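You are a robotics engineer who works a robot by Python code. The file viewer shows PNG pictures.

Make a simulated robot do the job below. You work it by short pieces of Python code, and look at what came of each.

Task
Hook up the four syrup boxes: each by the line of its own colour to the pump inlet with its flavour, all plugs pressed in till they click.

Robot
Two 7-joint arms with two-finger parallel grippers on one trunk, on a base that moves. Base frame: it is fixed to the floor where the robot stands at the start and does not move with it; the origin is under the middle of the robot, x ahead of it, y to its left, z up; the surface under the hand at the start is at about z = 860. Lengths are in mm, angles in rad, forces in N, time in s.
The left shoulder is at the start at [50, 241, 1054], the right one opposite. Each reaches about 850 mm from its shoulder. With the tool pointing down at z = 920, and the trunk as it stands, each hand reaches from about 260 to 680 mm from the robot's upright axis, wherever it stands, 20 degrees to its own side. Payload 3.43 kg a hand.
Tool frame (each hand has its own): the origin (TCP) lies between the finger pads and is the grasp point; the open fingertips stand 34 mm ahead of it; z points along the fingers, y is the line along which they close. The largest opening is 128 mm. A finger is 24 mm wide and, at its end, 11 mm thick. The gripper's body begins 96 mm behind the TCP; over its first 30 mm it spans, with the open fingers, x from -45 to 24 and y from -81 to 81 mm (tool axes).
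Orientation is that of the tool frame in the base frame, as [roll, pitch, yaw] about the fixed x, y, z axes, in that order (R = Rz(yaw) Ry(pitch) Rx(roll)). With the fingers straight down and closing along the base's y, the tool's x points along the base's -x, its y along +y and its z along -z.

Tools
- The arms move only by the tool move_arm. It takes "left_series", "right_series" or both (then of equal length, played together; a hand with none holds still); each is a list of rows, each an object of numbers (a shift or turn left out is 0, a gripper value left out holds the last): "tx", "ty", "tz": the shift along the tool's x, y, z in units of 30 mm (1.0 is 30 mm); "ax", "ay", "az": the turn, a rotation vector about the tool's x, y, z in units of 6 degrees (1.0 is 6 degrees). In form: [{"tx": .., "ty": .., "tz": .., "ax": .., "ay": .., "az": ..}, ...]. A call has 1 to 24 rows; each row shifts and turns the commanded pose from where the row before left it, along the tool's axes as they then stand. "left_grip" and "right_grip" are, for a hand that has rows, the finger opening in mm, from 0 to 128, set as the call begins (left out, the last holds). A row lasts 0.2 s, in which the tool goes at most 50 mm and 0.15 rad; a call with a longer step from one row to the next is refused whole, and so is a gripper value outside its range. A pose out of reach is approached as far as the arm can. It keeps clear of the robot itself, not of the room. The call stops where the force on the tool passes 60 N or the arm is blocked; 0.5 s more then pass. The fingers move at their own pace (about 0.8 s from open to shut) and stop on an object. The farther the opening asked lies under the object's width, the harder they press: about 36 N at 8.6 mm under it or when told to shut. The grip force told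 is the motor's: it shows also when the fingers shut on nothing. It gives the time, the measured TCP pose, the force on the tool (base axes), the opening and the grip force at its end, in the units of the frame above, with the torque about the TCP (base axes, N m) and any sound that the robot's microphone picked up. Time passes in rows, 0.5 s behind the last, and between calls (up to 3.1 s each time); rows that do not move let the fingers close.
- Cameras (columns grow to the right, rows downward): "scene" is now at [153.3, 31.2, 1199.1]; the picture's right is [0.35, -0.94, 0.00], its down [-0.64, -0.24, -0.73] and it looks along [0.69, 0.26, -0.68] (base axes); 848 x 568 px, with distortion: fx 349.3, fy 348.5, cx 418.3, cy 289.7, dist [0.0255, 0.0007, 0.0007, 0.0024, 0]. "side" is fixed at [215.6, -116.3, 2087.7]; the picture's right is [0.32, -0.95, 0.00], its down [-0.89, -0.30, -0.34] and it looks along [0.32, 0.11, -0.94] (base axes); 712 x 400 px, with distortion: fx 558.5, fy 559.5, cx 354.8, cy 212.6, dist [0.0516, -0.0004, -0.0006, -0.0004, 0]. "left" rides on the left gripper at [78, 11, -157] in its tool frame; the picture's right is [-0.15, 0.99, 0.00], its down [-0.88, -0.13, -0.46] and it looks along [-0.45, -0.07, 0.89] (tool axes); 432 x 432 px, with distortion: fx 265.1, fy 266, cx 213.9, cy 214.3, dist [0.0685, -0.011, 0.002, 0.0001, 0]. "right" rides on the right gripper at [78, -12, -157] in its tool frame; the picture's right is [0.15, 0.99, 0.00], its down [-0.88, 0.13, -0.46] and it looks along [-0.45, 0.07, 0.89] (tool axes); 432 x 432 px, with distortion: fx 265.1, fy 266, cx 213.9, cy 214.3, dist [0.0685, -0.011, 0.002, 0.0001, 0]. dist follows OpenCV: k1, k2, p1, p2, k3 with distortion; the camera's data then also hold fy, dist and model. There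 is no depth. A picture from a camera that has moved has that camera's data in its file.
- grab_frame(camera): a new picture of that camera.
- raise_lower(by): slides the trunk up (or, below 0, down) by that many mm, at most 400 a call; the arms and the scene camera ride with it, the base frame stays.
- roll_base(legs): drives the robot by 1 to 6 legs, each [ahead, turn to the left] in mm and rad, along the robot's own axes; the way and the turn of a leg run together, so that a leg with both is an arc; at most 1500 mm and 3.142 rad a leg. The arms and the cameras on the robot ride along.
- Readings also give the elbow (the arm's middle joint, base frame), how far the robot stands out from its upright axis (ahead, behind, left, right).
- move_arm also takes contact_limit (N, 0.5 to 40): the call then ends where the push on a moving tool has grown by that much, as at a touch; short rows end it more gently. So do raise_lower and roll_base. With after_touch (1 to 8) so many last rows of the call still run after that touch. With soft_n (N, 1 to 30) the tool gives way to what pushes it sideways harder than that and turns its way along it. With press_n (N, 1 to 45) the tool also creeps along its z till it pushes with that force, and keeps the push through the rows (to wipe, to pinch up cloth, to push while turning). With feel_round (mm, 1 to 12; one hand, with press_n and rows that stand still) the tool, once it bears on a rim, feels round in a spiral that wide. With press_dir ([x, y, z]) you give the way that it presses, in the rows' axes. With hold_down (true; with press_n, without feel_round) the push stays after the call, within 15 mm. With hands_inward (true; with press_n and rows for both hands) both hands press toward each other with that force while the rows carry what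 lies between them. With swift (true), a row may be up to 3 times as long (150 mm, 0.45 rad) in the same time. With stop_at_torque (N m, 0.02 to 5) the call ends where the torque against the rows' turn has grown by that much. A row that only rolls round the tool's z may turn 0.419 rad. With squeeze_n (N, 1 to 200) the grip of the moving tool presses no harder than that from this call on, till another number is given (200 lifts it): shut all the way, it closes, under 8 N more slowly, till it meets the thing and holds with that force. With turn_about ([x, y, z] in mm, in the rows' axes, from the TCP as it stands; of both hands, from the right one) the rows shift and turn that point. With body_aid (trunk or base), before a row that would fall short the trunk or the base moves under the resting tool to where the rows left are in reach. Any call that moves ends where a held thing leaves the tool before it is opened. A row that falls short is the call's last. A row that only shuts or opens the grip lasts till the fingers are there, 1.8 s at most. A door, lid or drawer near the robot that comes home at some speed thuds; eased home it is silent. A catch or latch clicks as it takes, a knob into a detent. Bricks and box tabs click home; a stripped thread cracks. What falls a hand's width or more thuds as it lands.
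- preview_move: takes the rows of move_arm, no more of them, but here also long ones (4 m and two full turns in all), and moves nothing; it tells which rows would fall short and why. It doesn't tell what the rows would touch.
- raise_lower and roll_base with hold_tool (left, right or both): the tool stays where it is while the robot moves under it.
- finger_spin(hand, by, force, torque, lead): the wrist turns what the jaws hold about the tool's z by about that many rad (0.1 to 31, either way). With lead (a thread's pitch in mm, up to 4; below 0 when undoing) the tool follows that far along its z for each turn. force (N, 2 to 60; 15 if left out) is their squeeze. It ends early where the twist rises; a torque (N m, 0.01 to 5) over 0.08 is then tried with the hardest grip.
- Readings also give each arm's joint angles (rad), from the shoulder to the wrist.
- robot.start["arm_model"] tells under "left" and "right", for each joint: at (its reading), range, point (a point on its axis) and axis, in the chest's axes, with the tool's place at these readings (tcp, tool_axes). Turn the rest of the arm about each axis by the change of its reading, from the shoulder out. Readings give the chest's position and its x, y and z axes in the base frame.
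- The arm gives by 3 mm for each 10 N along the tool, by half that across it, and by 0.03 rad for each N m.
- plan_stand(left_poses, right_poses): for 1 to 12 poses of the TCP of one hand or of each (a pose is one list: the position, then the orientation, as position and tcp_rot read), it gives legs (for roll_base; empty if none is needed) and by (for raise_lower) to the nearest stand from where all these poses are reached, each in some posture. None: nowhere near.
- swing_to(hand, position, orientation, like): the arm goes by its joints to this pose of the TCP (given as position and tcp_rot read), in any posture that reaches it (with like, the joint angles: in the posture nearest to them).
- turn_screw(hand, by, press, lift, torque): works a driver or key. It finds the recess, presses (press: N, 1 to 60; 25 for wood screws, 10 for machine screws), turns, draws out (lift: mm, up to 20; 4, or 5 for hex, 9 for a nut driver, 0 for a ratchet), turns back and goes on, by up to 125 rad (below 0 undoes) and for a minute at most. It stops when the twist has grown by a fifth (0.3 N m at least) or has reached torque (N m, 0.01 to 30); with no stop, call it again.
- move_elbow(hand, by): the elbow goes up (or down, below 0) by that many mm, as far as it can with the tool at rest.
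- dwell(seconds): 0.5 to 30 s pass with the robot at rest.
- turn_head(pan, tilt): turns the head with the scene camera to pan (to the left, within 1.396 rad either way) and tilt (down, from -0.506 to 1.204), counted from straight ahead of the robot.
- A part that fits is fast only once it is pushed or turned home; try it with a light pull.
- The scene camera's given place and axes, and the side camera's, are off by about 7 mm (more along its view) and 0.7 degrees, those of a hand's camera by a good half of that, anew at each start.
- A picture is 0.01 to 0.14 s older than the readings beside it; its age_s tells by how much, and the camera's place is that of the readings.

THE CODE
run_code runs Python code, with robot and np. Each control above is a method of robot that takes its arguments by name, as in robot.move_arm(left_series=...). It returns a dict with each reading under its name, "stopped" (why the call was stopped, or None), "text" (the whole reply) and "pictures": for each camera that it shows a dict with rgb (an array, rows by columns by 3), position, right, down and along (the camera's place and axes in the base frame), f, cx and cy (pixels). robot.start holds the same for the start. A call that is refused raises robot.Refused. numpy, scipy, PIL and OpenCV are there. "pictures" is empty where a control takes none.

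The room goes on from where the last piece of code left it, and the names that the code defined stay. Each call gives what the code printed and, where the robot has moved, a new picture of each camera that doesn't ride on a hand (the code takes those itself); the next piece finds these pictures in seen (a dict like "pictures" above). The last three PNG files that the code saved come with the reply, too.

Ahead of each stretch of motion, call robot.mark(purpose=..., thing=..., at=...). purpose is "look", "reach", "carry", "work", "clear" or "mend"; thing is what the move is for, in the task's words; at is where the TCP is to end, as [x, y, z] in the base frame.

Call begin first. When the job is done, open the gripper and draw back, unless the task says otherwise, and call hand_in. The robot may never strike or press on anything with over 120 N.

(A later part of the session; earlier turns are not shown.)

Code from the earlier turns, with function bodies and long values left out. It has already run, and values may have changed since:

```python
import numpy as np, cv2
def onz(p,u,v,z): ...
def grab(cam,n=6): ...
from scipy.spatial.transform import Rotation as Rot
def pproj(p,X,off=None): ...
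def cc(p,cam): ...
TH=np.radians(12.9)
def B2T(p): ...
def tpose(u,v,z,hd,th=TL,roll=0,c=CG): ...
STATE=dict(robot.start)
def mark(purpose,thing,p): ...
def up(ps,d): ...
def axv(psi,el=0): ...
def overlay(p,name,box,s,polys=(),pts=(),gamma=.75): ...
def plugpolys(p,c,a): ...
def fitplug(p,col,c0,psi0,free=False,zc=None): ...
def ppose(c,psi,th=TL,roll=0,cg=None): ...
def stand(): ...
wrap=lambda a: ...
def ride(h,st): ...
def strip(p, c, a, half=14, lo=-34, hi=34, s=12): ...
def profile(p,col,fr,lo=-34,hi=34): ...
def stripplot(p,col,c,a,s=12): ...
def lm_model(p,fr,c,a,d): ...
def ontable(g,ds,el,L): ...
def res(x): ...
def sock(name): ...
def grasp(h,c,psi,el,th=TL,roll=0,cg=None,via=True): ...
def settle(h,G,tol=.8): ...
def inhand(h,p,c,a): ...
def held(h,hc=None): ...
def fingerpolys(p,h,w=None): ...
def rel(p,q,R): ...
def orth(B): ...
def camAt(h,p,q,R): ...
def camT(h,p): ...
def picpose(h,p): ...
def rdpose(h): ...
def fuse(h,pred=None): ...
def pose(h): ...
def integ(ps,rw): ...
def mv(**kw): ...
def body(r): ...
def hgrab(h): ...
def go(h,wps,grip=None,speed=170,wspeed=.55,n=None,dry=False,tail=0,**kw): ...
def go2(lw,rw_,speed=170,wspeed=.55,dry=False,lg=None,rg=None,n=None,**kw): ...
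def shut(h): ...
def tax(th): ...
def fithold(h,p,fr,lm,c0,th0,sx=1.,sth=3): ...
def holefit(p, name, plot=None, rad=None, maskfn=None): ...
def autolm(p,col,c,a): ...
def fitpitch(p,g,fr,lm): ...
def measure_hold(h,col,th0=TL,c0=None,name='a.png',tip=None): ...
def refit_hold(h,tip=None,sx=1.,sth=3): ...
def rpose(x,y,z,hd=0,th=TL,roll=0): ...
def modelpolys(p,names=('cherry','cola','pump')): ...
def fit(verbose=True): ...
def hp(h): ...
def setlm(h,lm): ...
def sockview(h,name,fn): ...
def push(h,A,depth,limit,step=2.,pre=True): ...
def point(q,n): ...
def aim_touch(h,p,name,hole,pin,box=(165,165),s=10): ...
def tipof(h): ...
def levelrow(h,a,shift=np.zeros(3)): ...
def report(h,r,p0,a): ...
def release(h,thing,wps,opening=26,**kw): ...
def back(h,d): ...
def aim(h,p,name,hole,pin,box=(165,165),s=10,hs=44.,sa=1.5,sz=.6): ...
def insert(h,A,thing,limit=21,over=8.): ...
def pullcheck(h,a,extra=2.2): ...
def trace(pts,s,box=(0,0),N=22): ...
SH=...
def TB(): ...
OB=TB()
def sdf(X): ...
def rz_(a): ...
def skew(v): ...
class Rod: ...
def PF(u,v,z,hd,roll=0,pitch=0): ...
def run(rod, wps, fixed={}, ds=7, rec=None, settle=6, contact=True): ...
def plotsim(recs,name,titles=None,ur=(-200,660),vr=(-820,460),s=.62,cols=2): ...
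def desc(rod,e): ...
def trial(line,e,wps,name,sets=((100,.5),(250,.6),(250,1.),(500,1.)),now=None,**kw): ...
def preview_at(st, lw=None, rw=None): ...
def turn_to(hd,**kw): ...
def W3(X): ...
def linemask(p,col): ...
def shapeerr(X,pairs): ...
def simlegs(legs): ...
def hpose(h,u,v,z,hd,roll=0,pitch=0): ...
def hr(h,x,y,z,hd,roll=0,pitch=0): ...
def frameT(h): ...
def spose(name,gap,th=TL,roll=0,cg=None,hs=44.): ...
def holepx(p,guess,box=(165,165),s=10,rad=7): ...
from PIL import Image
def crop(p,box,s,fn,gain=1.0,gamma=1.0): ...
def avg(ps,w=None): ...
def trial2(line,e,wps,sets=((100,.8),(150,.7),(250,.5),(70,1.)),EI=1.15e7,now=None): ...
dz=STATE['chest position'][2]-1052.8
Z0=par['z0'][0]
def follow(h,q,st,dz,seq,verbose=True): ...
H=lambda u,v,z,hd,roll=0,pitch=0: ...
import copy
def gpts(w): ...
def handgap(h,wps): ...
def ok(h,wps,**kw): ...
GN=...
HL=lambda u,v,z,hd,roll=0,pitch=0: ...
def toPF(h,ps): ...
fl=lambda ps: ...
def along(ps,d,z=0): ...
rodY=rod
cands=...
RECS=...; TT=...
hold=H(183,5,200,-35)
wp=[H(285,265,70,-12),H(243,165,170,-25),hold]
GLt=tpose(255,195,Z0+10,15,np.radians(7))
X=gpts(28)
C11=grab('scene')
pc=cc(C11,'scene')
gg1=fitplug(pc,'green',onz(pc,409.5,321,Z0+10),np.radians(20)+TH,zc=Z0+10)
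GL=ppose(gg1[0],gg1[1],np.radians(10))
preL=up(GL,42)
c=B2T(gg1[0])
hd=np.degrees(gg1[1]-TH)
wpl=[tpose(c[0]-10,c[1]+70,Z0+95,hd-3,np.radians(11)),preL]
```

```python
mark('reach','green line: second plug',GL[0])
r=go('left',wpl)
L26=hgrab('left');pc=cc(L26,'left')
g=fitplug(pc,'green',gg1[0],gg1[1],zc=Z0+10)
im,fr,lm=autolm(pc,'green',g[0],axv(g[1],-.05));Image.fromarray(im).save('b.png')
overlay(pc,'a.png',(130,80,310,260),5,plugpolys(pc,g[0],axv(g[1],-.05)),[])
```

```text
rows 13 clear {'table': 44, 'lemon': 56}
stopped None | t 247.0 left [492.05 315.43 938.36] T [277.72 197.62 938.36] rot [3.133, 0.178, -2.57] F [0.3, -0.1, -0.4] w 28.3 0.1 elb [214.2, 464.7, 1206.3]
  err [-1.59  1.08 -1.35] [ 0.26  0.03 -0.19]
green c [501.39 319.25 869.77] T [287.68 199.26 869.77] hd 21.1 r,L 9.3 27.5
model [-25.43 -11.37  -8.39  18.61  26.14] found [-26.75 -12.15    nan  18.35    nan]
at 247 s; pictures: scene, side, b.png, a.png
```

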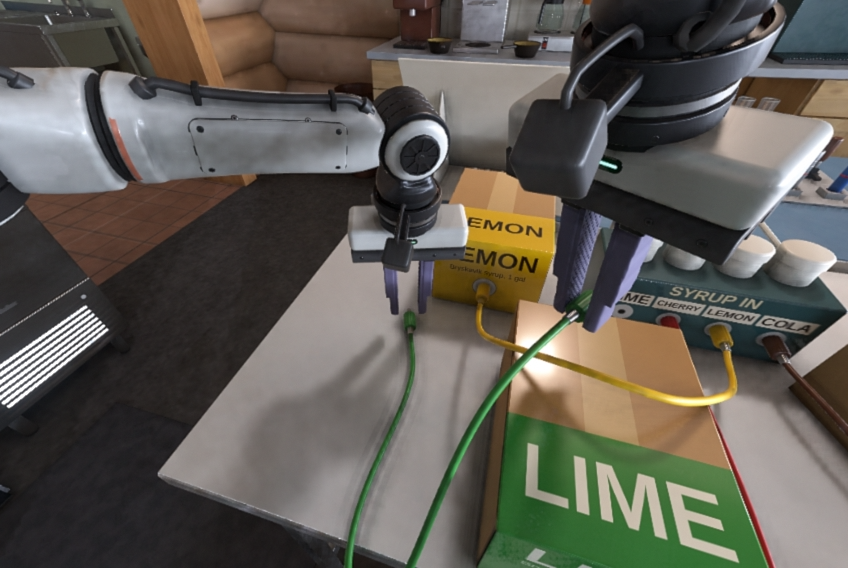

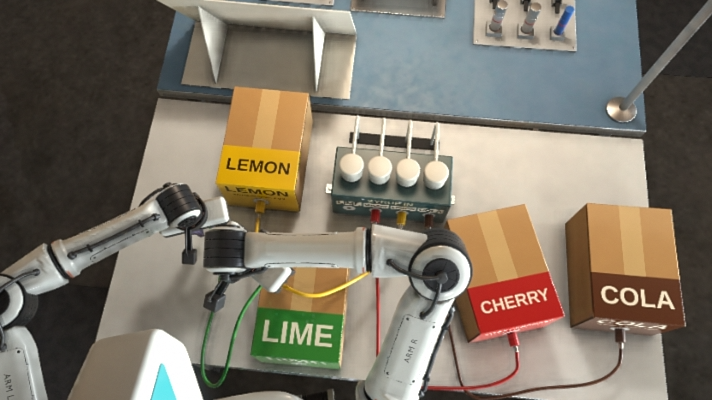

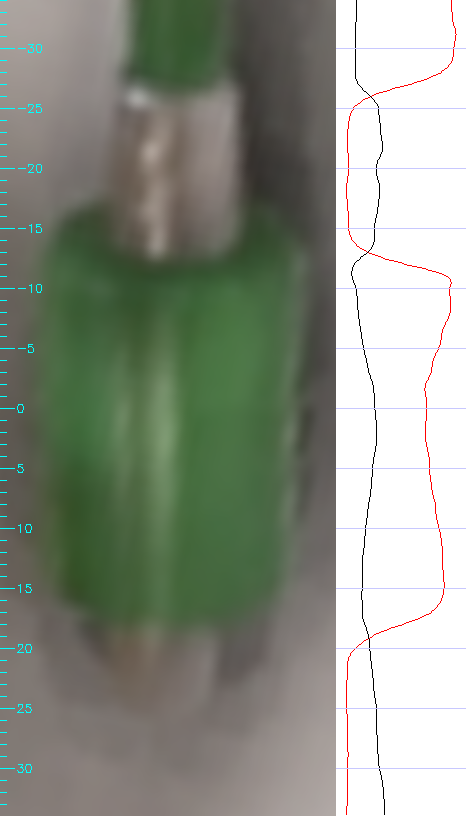

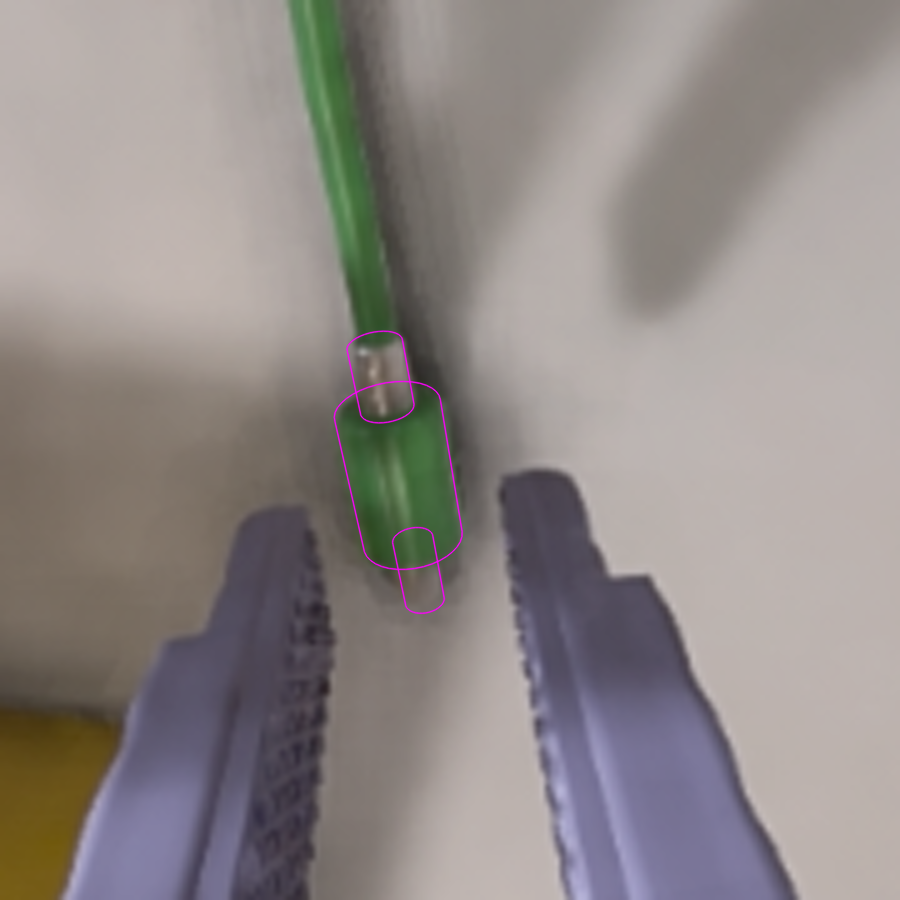

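```python
lm[1]=-12.4;lm[4]=25.8
gp=fitpitch(pc,g,fr,lm)
G=grasp('left',gp[0],gp[1],0.,th=np.radians(10))
p_,R_=pose('left');cT=R_.T@(gp[0]-p_);aT=R_.T@axv(gp[1],gp[2]);print('plug in tool',cT,np.degrees(np.arctan2(aT[2],-aT[0])))
assert abs(cT[1])<3
r=shut('left')
measure_hold('left','green',float(np.arctan2(aT[2],-aT[0])),cT*[1,0,1],name='b.png')
L27=hgrab('left');pc=cc(L27,'left');overlay(pc,'a.png',(165,140,270,260),8,plugpolys(pc,*held('left')),[])
```

```text
ds,pitch -0.3 -1.1 [ 0.35  0.17 -1.07  0.63]
rows 4 clear {'table': 2, 'lime': 57, 'lemon': 28}
stopped None | t 248.1 left [494.13 314.81 897.09] T [279.61 196.55 897.09] rot [3.142, 0.171, -2.546] F [0.7, 0.0, 0.7] w 28.3 0.0 elb [219.2, 463.1, 1186.5]
  err [-0.37  0.2  -0.17] [-0.07  0.11  0.06]
plug in tool [-3.28 -0.39 28.76] 10.937282951994982
stopped None | t 248.9 left [493.95 314.88 896.84] T [279.45 196.66 896.84] rot [3.142, 0.171, -2.546] F [0.1, 0.1, 0.3] w 17.5 36.0 elb [221.2, 463.1, 1182.8]
  > left_mean force: [-0.06, -0.05, -0.04]
  > right_mean force: [0.2, -0.2, -0.62]
model [-28.18 -12.34  -8.59  21.51  29.09] found [-29.35 -13.55    nan  21.15    nan]
left hold [-2.89 28.83] tilt 9.2 [-0.35  0.74 -0.31]
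at 249 s; pictures: scene, side, b.png, a.png
```

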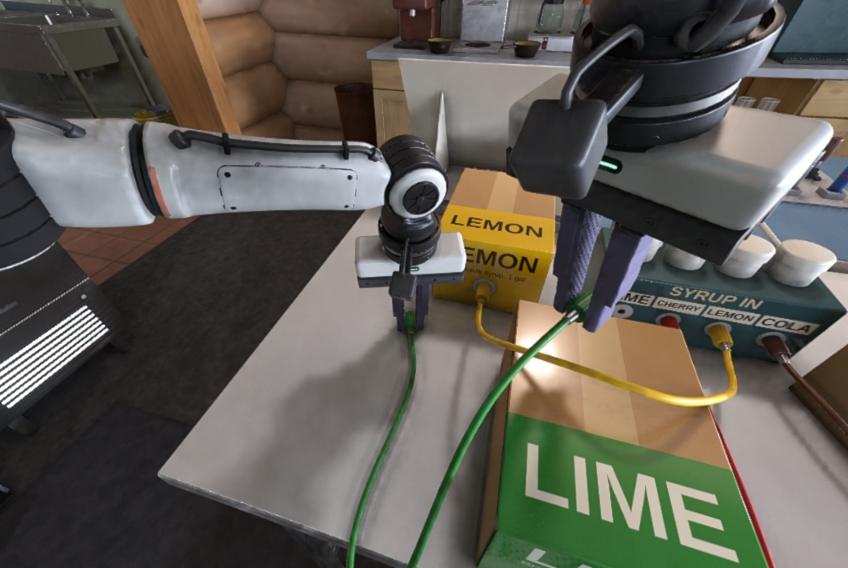

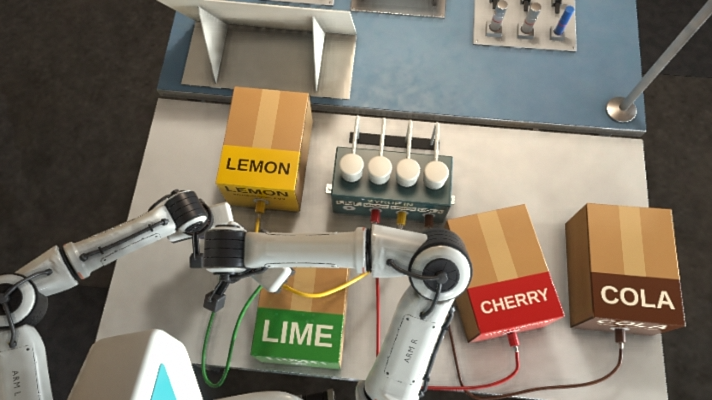

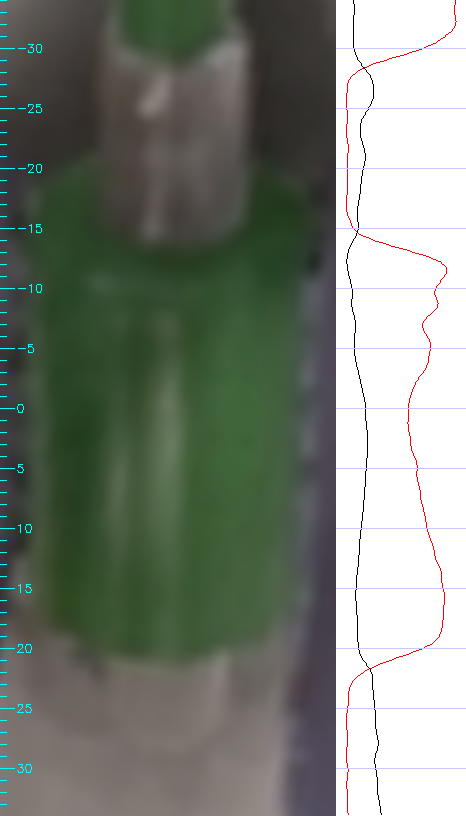

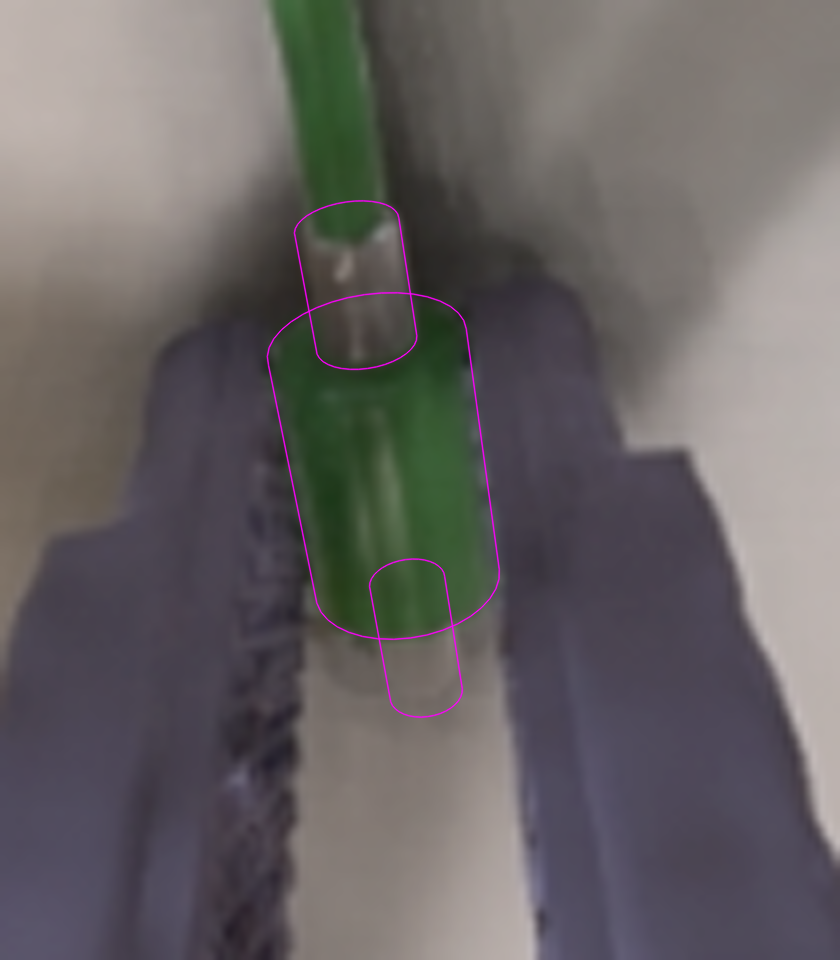

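```python
setlm('left',[-28.9,-13.5,-9.3,21.0,28.9])
PR=spose(0,21,**hp('right'));PRh=spose(0,0,**hp('right'));PL=spose('lime',21,**hp('left'));PLh=spose('lime',0,**hp('left'))
LW=[HL(282,197,70,18),HL(250,175,170,12),HL(200,140,205,6),HL(185,130,205,5)]
RW=[H(215,-15,215,-28),H(280,-70,215,-10),H(316,-101,140,0),PR]
go2(LW,RW,dry=True)
RECS=[];RG=[]
for EI,mp,mu in((1.15e7,100,.4),(.8e7,200,.5)):
    rod=Rod(SH['green'],EI,mp,mu,now=GN)
    for _ in range(5): rod.step({})
    run(rod,{-1:[PF(285,265,70,-12),PF(243,165,170,-25),PF(183,5,200,-35)]})
    tw=toPF('left',pose('left'))[1].T@rod.frame(0);ang=np.arctan2(tw[2,1],tw[1,1]);RX=Rot.from_rotvec([ang,0,0]).as_matrix()
    fl=lambda ps:(toPF('left',ps)[0],toPF('left',ps)[1]@RX)
    rec=[rod.X()]
    run(rod,{0:[fl(x) for x in[pose('left')]+LW+[LW[-1]]],-1:[toPF('right',x) for x in[pose('right')]+RW+[PRh]]},rec=rec);RECS.append(rec);RG.append((copy.deepcopy(rod),RX))
    rec=[rod.X()];fx={-1:toPF('right',PRh)}
    run(rod,{0:[fl(x) for x in[HL(-7,75,205,5),HL(-35,10,130,2),HL(-28,-30,60,0),PL,PLh]]},fixed=fx,rec=rec);RECS.append(rec)
    print(rod.X()[3:-3:3].round().tolist())
plotsim(RECS,'a.png',ur=(-330,480),vr=(-300,380),s=.75,cols=2)
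```

```text
left hold [-2.89 28.94] tilt 10.2 [-0.71  1.22 -0.3  -0.11 -0.2 ]
rows 13 clear {'table': 5, 'lime': 57, 'lemon': 30}
rows 13 clear {'table': 35, 'lime': 33, 'pump': 28, 'heads': 50}
hand gap 39
every row is in reach
[[-32.0, -36.0, 46.0], [-64.0, -50.0, 69.0], [-65.0, -72.0, 106.0], [-49.0, -88.0, 145.0], [-25.0, -98.0, 181.0], [6.0, -108.0, 213.0], [39.0, -122.0, 239.0], [76.0, -142.0, 252.0], [112.0, -148.0, 234.0], [144.0, -138.0, 205.0], [177.0, -125.0, 178.0], [212.0, -114.0, 151.0], [244.0, -107.0, 121.0], [270.0, -103.0, 85.0], [302.0, -102.0, 54.0]]
[[-32.0, -36.0, 46.0], [-64.0, -50.0, 69.0], [-66.0, -71.0, 107.0], [-49.0, -85.0, 146.0], [-24.0, -93.0, 181.0], [7.0, -102.0, 213.0], [40.0, -115.0, 239.0], [77.0, -134.0, 254.0], [113.0, -142.0, 236.0], [145.0, -132.0, 206.0], [179.0, -119.0, 180.0], [214.0, -109.0, 153.0], [246.0, -103.0, 123.0], [271.0, -101.0, 86.0], [302.0, -101.0, 54.0]]
at 249 s; pictures: scene, side, a.png
```

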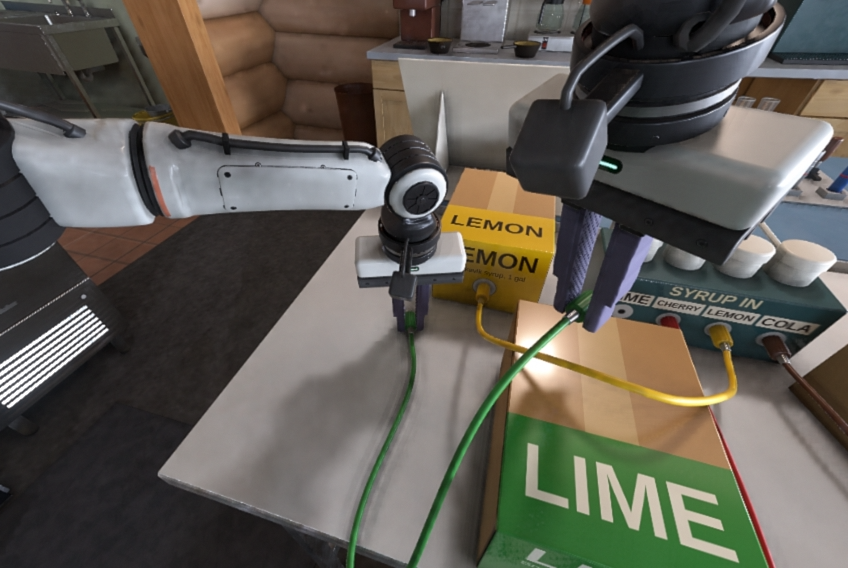

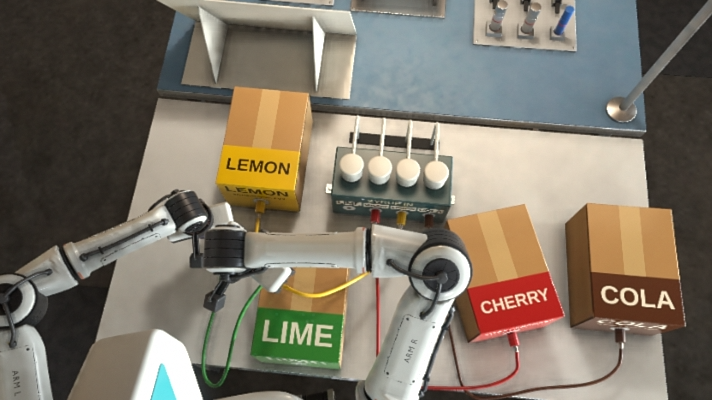

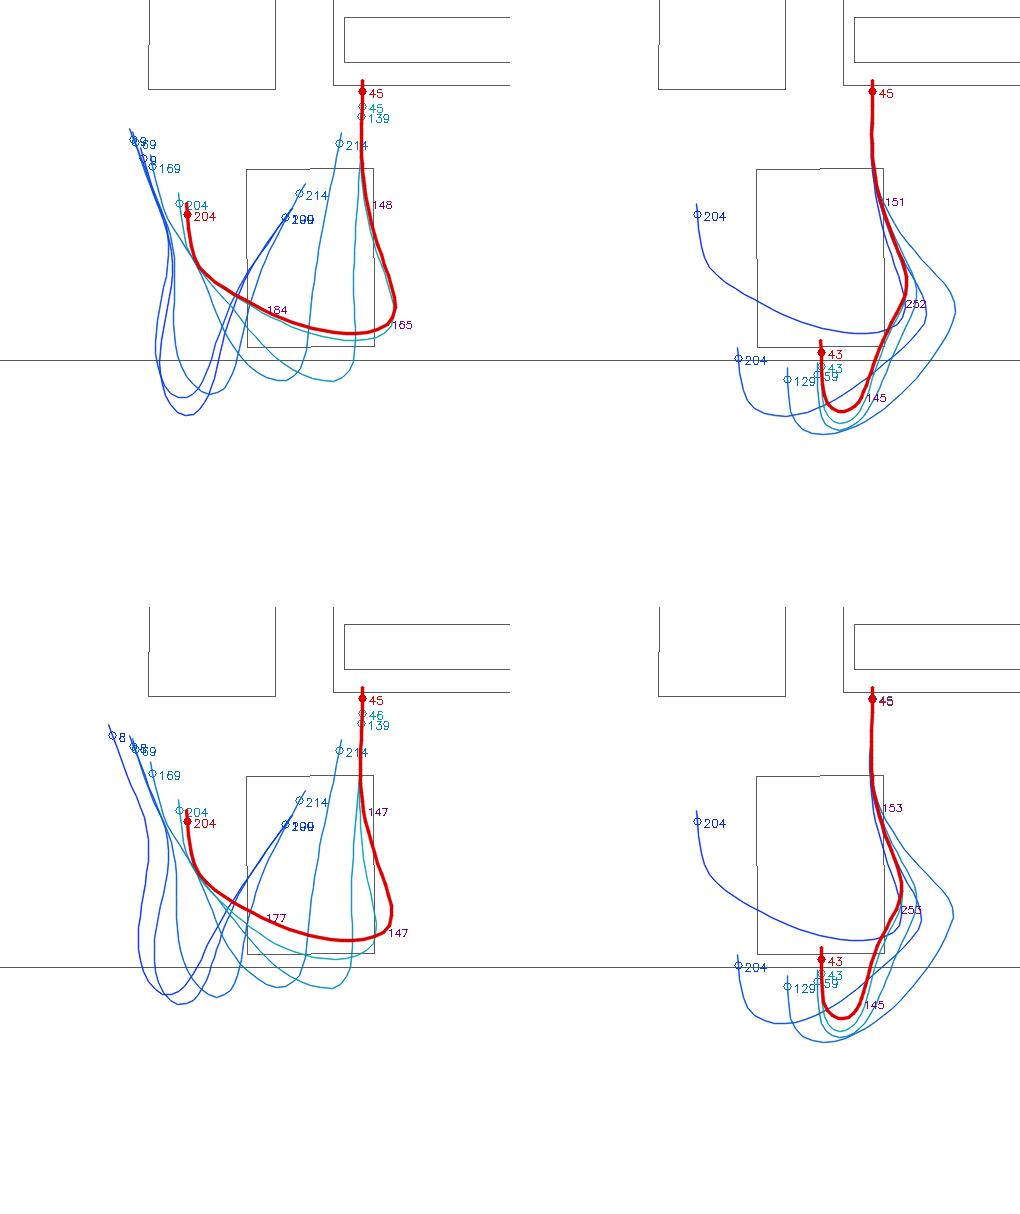

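```python
RW=[H(220,-25,215,-25),H(285,-105,200,5),H(316,-130,125,20),H(323,-118,72,14),PR]
LW=[HL(282,197,70,18),HL(250,170,170,12),HL(205,135,205,6),HL(180,118,205,5),HL(170,112,205,5)]
go2(LW,RW,dry=True)
OB0=list(OB)
# the yellow strand right of the lime box, as a few small blocks
for X_ in rodY.X()[27:42:2]: OB.append((np.array([-7,-7,X_[2]-8]),np.array([7,7,X_[2]+3.]),X_[:2].copy(),0.))
RECS=[];RG=[]
for EI,mp,mu in((1.15e7,100,.4),(.8e7,200,.3)):
    rod=Rod(SH['green'],EI,mp,mu,now=GN)
    for _ in range(5): rod.step({})
    run(rod,{-1:[PF(285,265,70,-12),PF(243,165,170,-25),PF(183,5,200,-35)]})
    tw=toPF('left',pose('left'))[1].T@rod.frame(0);ang=np.arctan2(tw[2,1],tw[1,1]);RX=Rot.from_rotvec([ang,0,0]).as_matrix()
    rec=[rod.X()]
    run(rod,{0:[fl(x) for x in[pose('left')]+LW+[LW[-1]]],-1:[toPF('right',x) for x in[pose('right')]+RW+[PRh]]},rec=rec);RECS.append(rec);RG.append((copy.deepcopy(rod),RX))
    print(rod.X()[3:-3:3].round().tolist())
    rec=[rod.X()];fx={-1:toPF('right',PRh)}
    run(rod,{0:[fl(x) for x in[HL(-22,57,205,5),HL(-40,0,130,2),HL(-28,-30,60,0),PL,PLh]]},fixed=fx,rec=rec);RECS.append(rec)
    print(rod.X()[3:-3:3].round().tolist())
plotsim(RECS,'a.png',ur=(-330,480),vr=(-300,380),s=.75,cols=2)
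```

```text
rows 17 clear {'table': 4, 'lime': 57, 'lemon': 30}
rows 17 clear {'table': 35, 'lime': 30, 'pump': 28, 'heads': 48}
hand gap 40
every row is in reach
[[137.0, 108.0, 204.0], [97.0, 89.0, 199.0], [67.0, 59.0, 185.0], [42.0, 31.0, 161.0], [21.0, 5.0, 131.0], [5.0, -24.0, 100.0], [-4.0, -59.0, 74.0], [-0.0, -99.0, 57.0], [32.0, -122.0, 56.0], [77.0, -124.0, 59.0], [122.0, -123.0, 58.0], [167.0, -122.0, 55.0], [211.0, -120.0, 51.0], [256.0, -114.0, 48.0], [300.0, -105.0, 45.0]]
[[-32.0, -36.0, 44.0], [-67.0, -60.0, 43.0], [-77.0, -103.0, 40.0], [-69.0, -146.0, 30.0], [-51.0, -184.0, 17.0], [-24.0, -219.0, 7.0], [10.0, -248.0, 3.0], [49.0, -267.0, 6.0], [85.0, -253.0, 16.0], [114.0, -219.0, 24.0], [144.0, -186.0, 30.0], [178.0, -157.0, 34.0], [216.0, -134.0, 39.0], [257.0, -115.0, 42.0], [300.0, -104.0, 44.0]]
[[136.0, 108.0, 204.0], [97.0, 89.0, 198.0], [67.0, 59.0, 184.0], [42.0, 30.0, 160.0], [21.0, 4.0, 131.0], [5.0, -25.0, 100.0], [-4.0, -59.0, 74.0], [-1.0, -99.0, 56.0], [32.0, -121.0, 54.0], [77.0, -124.0, 55.0], [122.0, -123.0, 55.0], [167.0, -123.0, 52.0], [212.0, -121.0, 49.0], [256.0, -114.0, 47.0], [300.0, -105.0, 45.0]]
[[-32.0, -36.0, 44.0], [-67.0, -60.0, 42.0], [-77.0, -103.0, 39.0], [-69.0, -146.0, 28.0], [-51.0, -185.0, 16.0], [-24.0, -219.0, 7.0], [9.0, -249.0, 3.0], [49.0, -268.0, 6.0], [85.0, -253.0, 14.0], [114.0, -219.0, 22.0], [144.0, -186.0, 27.0], [178.0, -158.0, 32.0], [216.0, -134.0, 37.0], [257.0, -115.0, 41.0], [300.0, -104.0, 43.0]]
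at 249 s; pictures: scene, side, a.png
```

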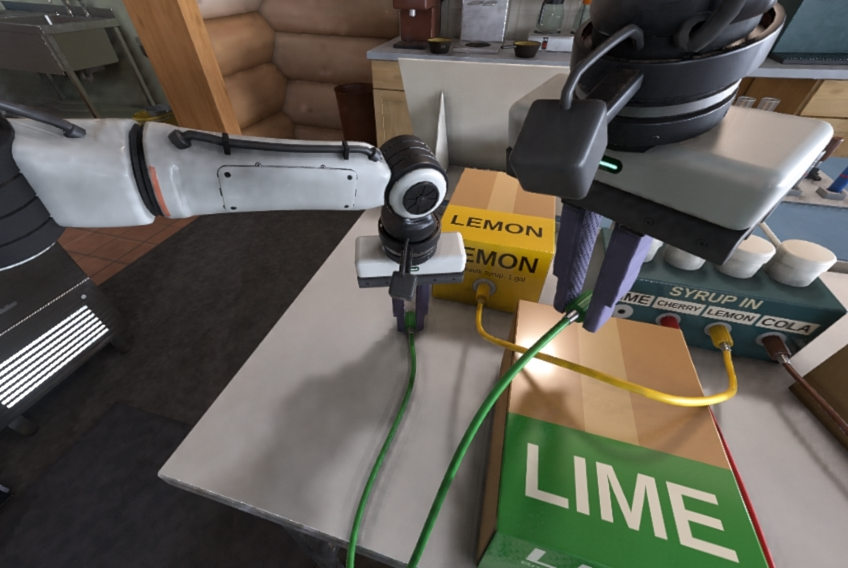

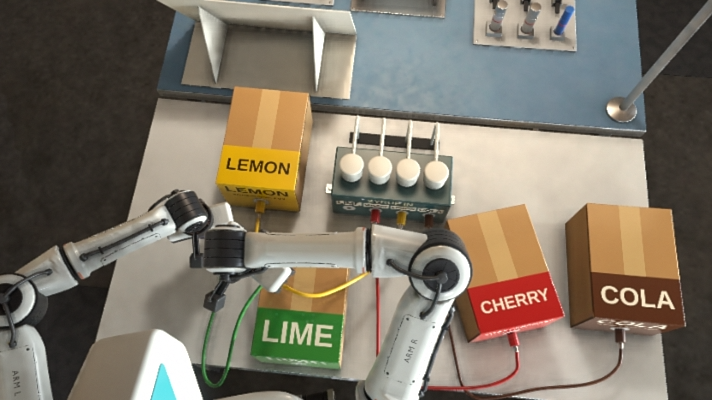

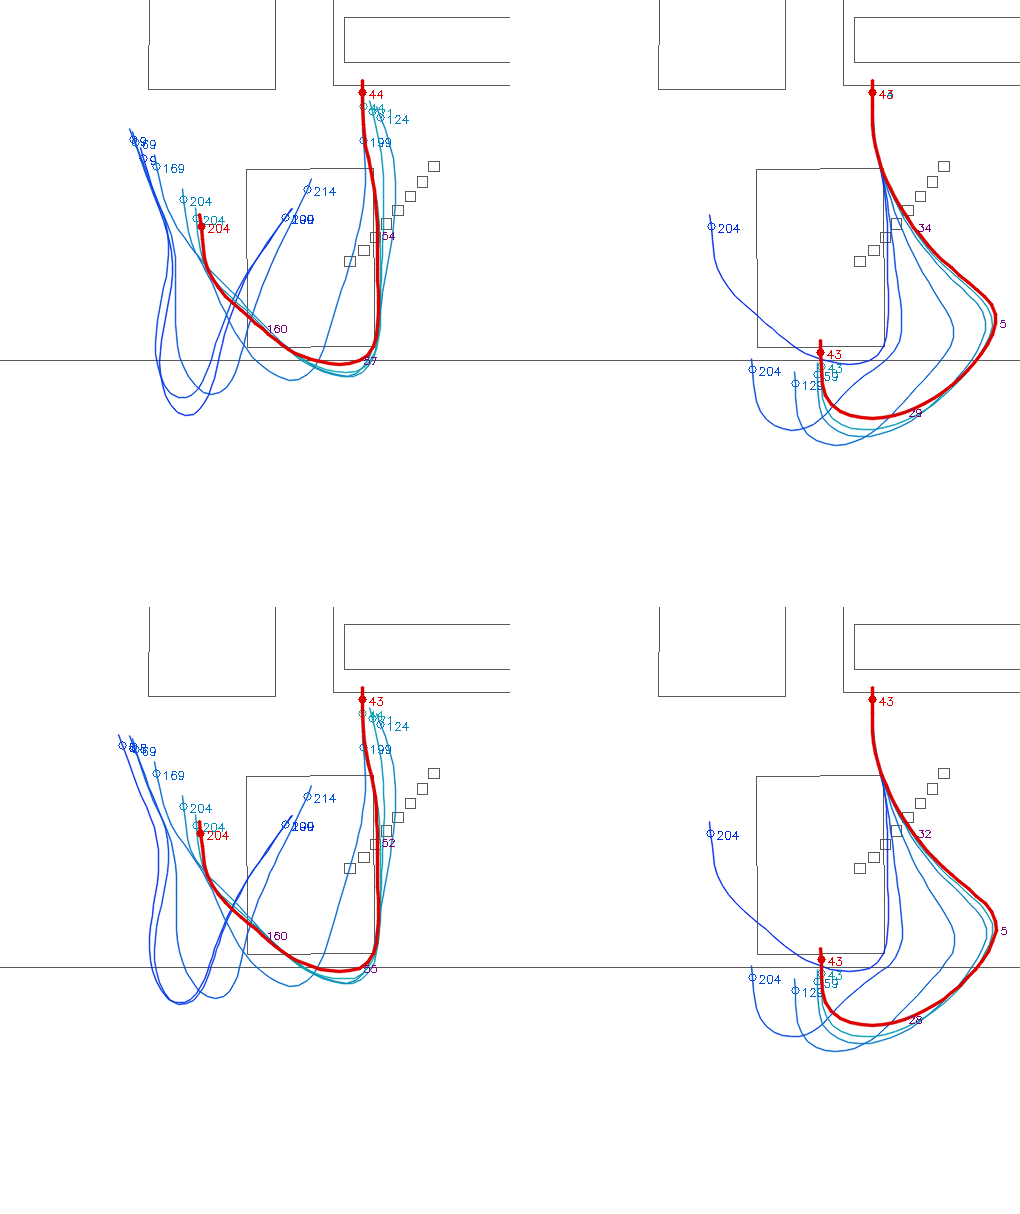

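```python
st0=stand();hd0=np.radians(st0[2])
for back_ in(150,170,190):
    st=(round(st0[0]-back_*np.cos(hd0)),round(st0[1]-back_*np.sin(hd0)),round(st0[2],1))
    preview_at(st,lw=[HL(-35,20,150,2),HL(-28,-30,60,0),PL,spose('lime',-8,**hp('left'))],rw=[H(285,-115,190,8),H(316,-130,125,20),PR,spose(0,-8,**hp('right'))])
    follow('right',np.array(STATE['right_joint angles']),st,dz,[PRh])
BK=172;du,dv=-BK*np.cos(hd0),-BK*np.sin(hd0)
LW1=[HL(282,197,70,18),HL(258,175,160,12),HL(228,140,205,6)]
RW1=[H(225,-15,212,-28),H(280,-45,218,-14),H(325,-62,218,-3)]
LW2=[HL(5,55,190,4),HL(-30,5,135,2),HL(-28,-26,70,0),HL(-23,-32,50,0),PL]
RW2=[H(235,-116,205,3),H(295,-126,160,14),H(318,-129,110,19),H(324,-116,68,12),PR]
go2(LW1,RW1,dry=True)
OB[:]=OB0
for X_ in rodY.X()[24:44]: OB.append((np.array([-9,-9,X_[2]-14]),np.array([9,9,X_[2]+1.]),X_[:2].copy(),np.radians(-40)))
RECS=[]
for EI,mp,mu in((1.15e7,100,.3),):
    rod=Rod(SH['green'],EI,mp,mu,now=GN)
    for _ in range(5): rod.step({})
    run(rod,{-1:[PF(285,265,70,-12),PF(243,165,170,-25),PF(183,5,200,-35)]})
    tw=toPF('left',pose('left'))[1].T@rod.frame(0);ang=np.arctan2(tw[2,1],tw[1,1]);RX=Rot.from_rotvec([ang,0,0]).as_matrix()
    sh=lambda P_:(P_[0]+[du,dv,0],P_[1])
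    rec=[rod.X()]
    run(rod,{0:[fl(x) for x in[pose('left')]+LW1]+[sh(fl(LW1[-1]))],-1:[toPF('right',x) for x in[pose('right')]+RW1]+[sh(toPF('right',RW1[-1]))]},rec=rec);RECS.append(rec)
    print(rod.X()[3:-3:3].round().tolist());rec=[rod.X()]
    run(rod,{0:[fl(x) for x in LW2+[PLh]],-1:[toPF('right',x) for x in RW2+[PRh]]},rec=rec);RECS.append(rec)
    print(rod.X()[3:-3:3].round().tolist())
plotsim(RECS,'a.png',ur=(-330,480),vr=(-350,380),s=.75,cols=2)
```

```text
(-367, 2, np.float64(16.0)) every row is in reach
right (-367, 2, np.float64(16.0)) err 0.0 0.0 [ 1.77  0.57 -1.92  1.07 -1.49  1.26 -2.37] reach 545
(-387, -3, np.float64(16.0)) every row is in reach
right (-387, -3, np.float64(16.0)) err 0.0 0.0 [ 1.73  0.49 -1.9   0.91 -1.46  1.26 -2.45] reach 565
(-406, -9, np.float64(16.0)) every row is in reach
right (-406, -9, np.float64(16.0)) err 0.0 0.0 [ 1.7   0.4  -1.88  0.72 -1.44  1.28 -2.55] reach 585
rows 9 clear {'table': 6, 'lime': 57, 'lemon': 31}
rows 9 clear {}
hand gap 37
every row is in reach
[[29.0, 88.0, 204.0], [-12.0, 72.0, 201.0], [-47.0, 46.0, 191.0], [-79.0, 22.0, 171.0], [-109.0, 0.0, 145.0], [-135.0, -26.0, 120.0], [-155.0, -60.0, 101.0], [-160.0, -103.0, 96.0], [-135.0, -126.0, 114.0], [-97.0, -124.0, 137.0], [-58.0, -117.0, 158.0], [-18.0, -110.0, 177.0], [24.0, -107.0, 194.0], [67.0, -105.0, 208.0], [111.0, -106.0, 216.0]]
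[[-32.0, -36.0, 44.0], [-67.0, -61.0, 43.0], [-76.0, -103.0, 39.0], [-68.0, -146.0, 29.0], [-50.0, -185.0, 17.0], [-23.0, -220.0, 7.0], [10.0, -249.0, 3.0], [49.0, -268.0, 6.0], [86.0, -253.0, 15.0], [114.0, -220.0, 23.0], [144.0, -187.0, 28.0], [178.0, -158.0, 33.0], [216.0, -134.0, 37.0], [257.0, -115.0, 41.0], [300.0, -104.0, 43.0]]
at 249 s; pictures: scene, side, a.png
```

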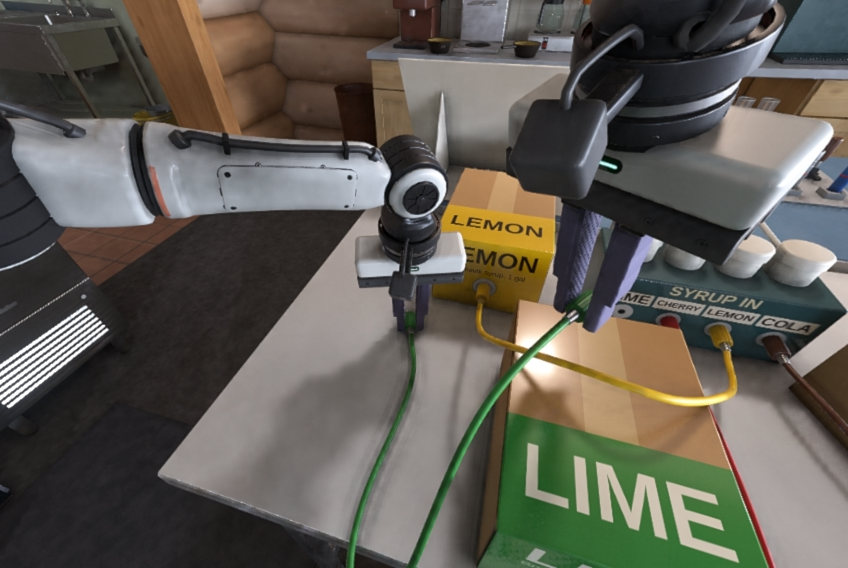

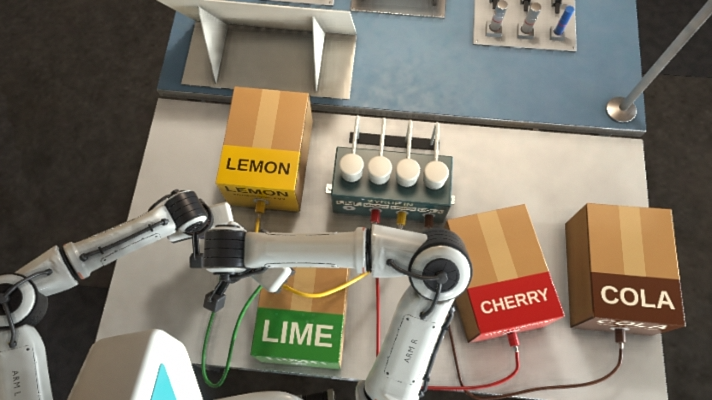

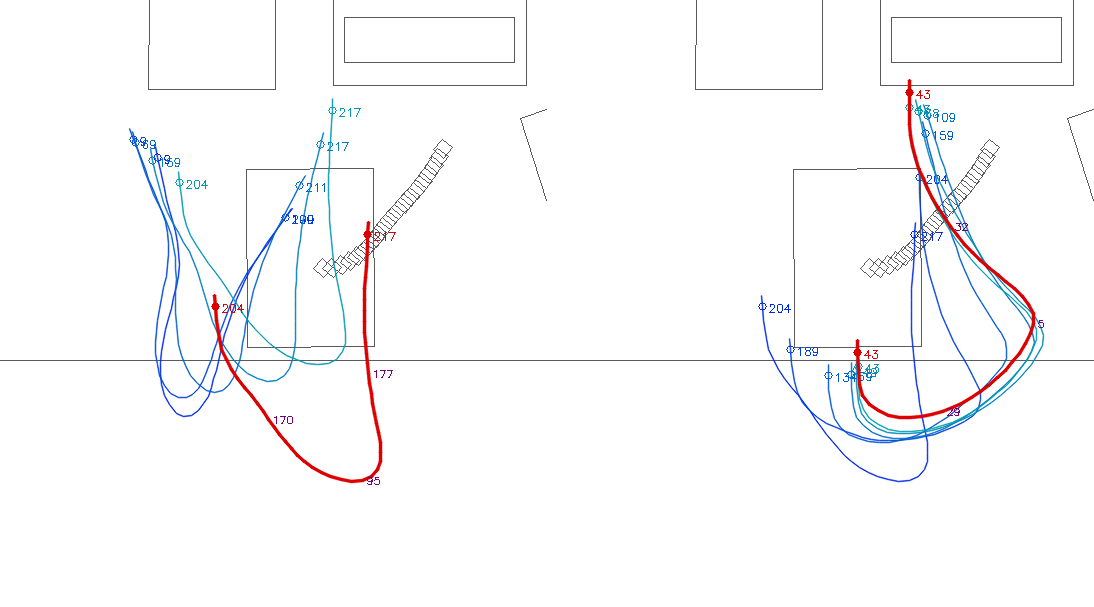

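```python
OB[:]=OB0
RW1=[H(212,-12,210,-30),H(245,-35,217,-19),H(275,-55,220,-8)]
mark('carry','green line',LW1[-1][0])
r=go2(LW1,RW1,speed=150)
assert not r['stopped']
BK=160;mark('carry','green line',ride('left',(st0[0]-BK*np.cos(hd0),st0[1]-BK*np.sin(hd0),st0[2])))
r=body(robot.roll_base(legs=[[-BK,0]]));print(r['stopped'],stand(),B2T(held('left')[0]),B2T(held('right')[0]))
```

```text
rows 10 clear {'table': 5, 'lime': 57, 'lemon': 31}
rows 10 clear {}
hand gap 22
stopped None | t 251.4 left [ 449.48  245.54 1093.58] T [ 220.63  139.   1093.58] rot [-3.14, 0.175, -2.811] F [-0.5, -0.2, -0.8] w 17.5 35.9 elb [194.9, 438.0, 1283.0]
stopped None | t 251.4 right [ 535.48   67.08 1106.49] T [ 264.61  -54.16 1106.49] rot [-3.14, 0.252, -3.061] F [0.4, 0.2, -0.3] w 17.5 36.5 elb [462.2, -231.2, 1281.2]
  err [ 0.58 -0.04  0.84] [ 0.28 -0.59 -0.6 ]
None [-370.68   -5.69   15.81] [  79.16   98.06 1065.86] [ 125.94  -97.74 1079.21]
at 253 s; pictures: scene, side
```

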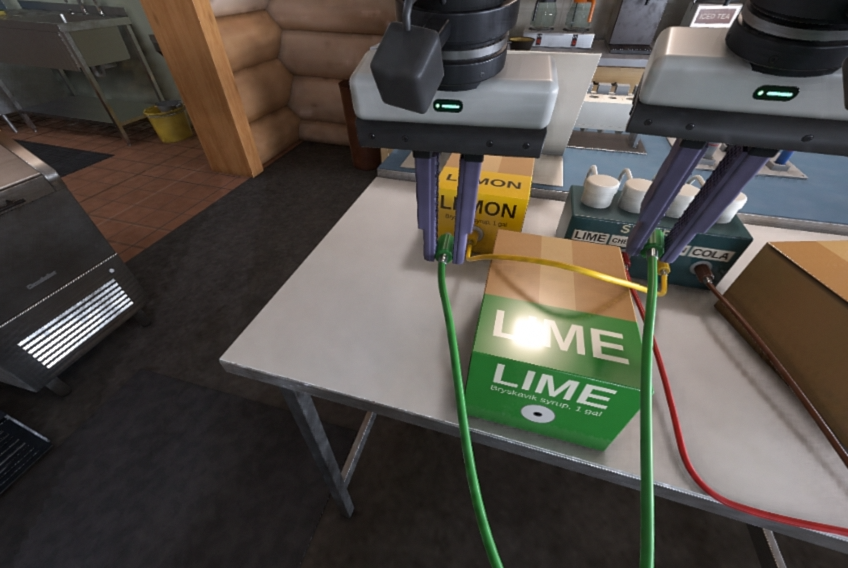

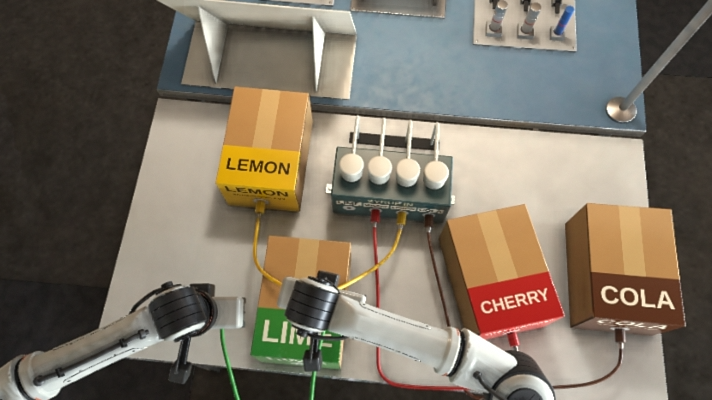

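```python
C12=grab('scene');pc=cc(C12,'scene');print(pproj(pc,sock('lime')[0]),B2T(sock('lime')[0]))
hh,psi=sock('lime');t=np.linspace(0,2*np.pi,60);e1=np.cross([0,0,1.],axv(psi))
overlay(pc,'a.png',(505,390,570,440),12,[pproj(pc,hh+18*(np.outer(np.cos(t),e1)+np.outer(np.sin(t),[0,0,1.])))],[pproj(pc,hh)[0]])
LW2=[HL(15,65,192,4),HL(-30,10,135,2),HL(-29,-26,72,0),PL]
RW2=[H(225,-116,208,3),H(295,-126,160,14),H(318,-128,110,18),H(324,-115,70,11),PR]
go2(LW2,RW2,dry=True,speed=130)
```

```text
[[536.86 413.04]] [ 16.89 -34.12 903.25]
rows 17 clear {'table': 36, 'lime': 25}
rows 17 clear {'table': 35, 'lime': 30, 'pump': 28, 'heads': 50}
hand gap 22
every row is in reach
at 253 s; pictures: scene, side, a.png
```

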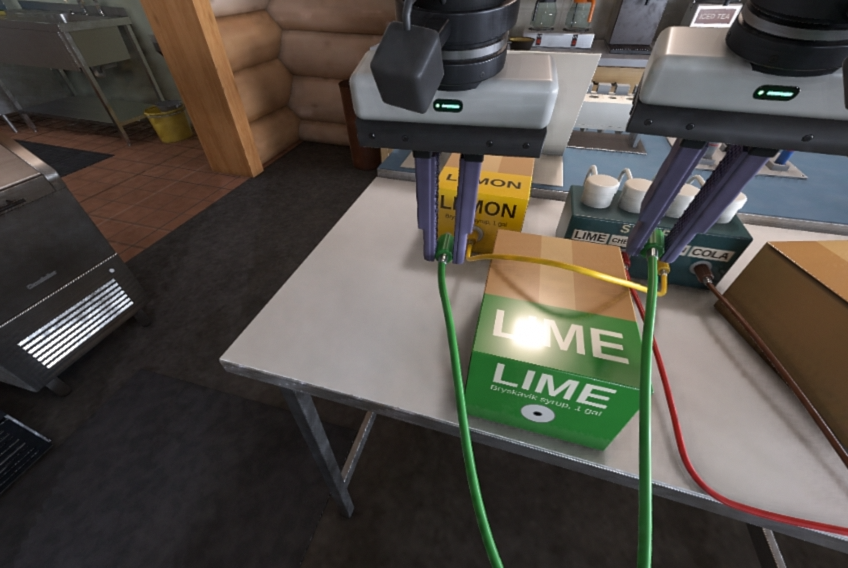

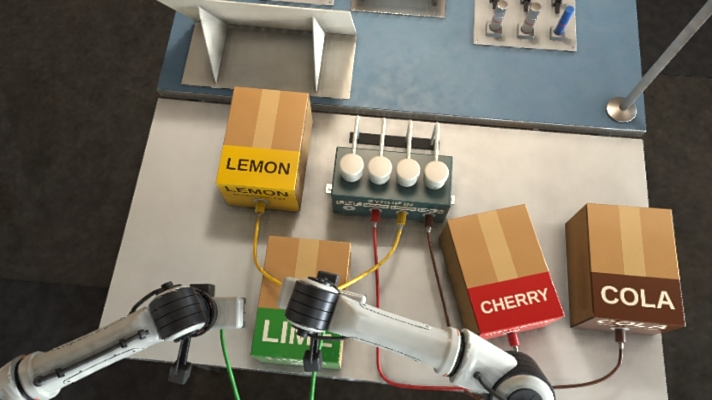

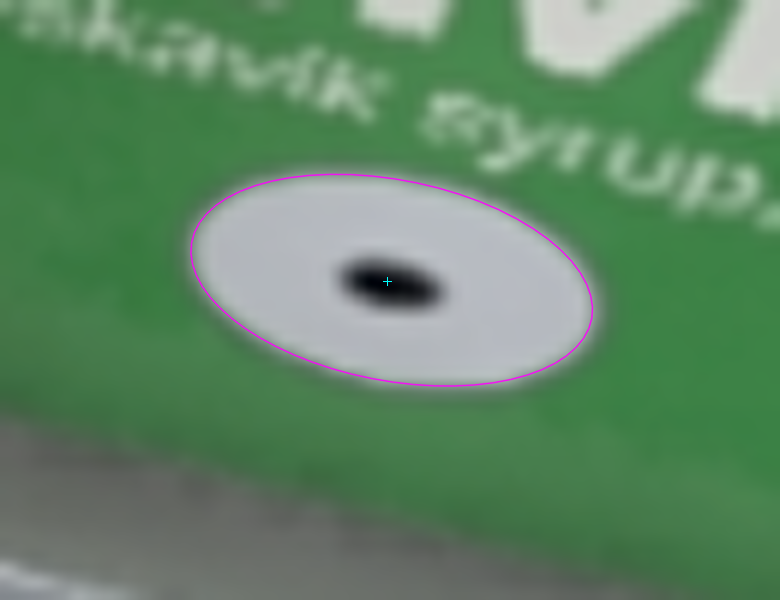

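```python
mark('carry','green line',PL[0])
r=go2(LW2,RW2,speed=130)
L28=sockview('left','lime','a.png');R21=sockview('right',0,'b.png')
print(STATE['left_wrist_torque'],STATE['right_wrist_torque'])
```

```text
rows 17 clear {'table': 36, 'lime': 25}
rows 17 clear {'table': 35, 'lime': 30, 'pump': 28, 'heads': 50}
hand gap 22
stopped None | t 257.3 left [247.96  21.05 932.34] T [-25.93 -34.84 932.34] rot [-3.137, 0.176, -2.912] F [0.6, 0.2, -1.0] w 17.5 36.1 elb [117.7, 293.6, 1232.6]
stopped None | t 257.3 right [598.75  31.9  930.75] T [ 318.43 -102.57  930.75] rot [-3.138, 0.255, -2.909] F [0.2, -1.4, 0.5] w 17.5 36.5 elb [371.3, -228.7, 1189.9]
  err [ 0.01 -0.47  0.6 ] [-0.16 -0.34 -0.34]
[0.02, 0.03, 0.07] [-0.03, 0.08, 0.06]
at 257 s; pictures: scene, side, a.png, b.png
```

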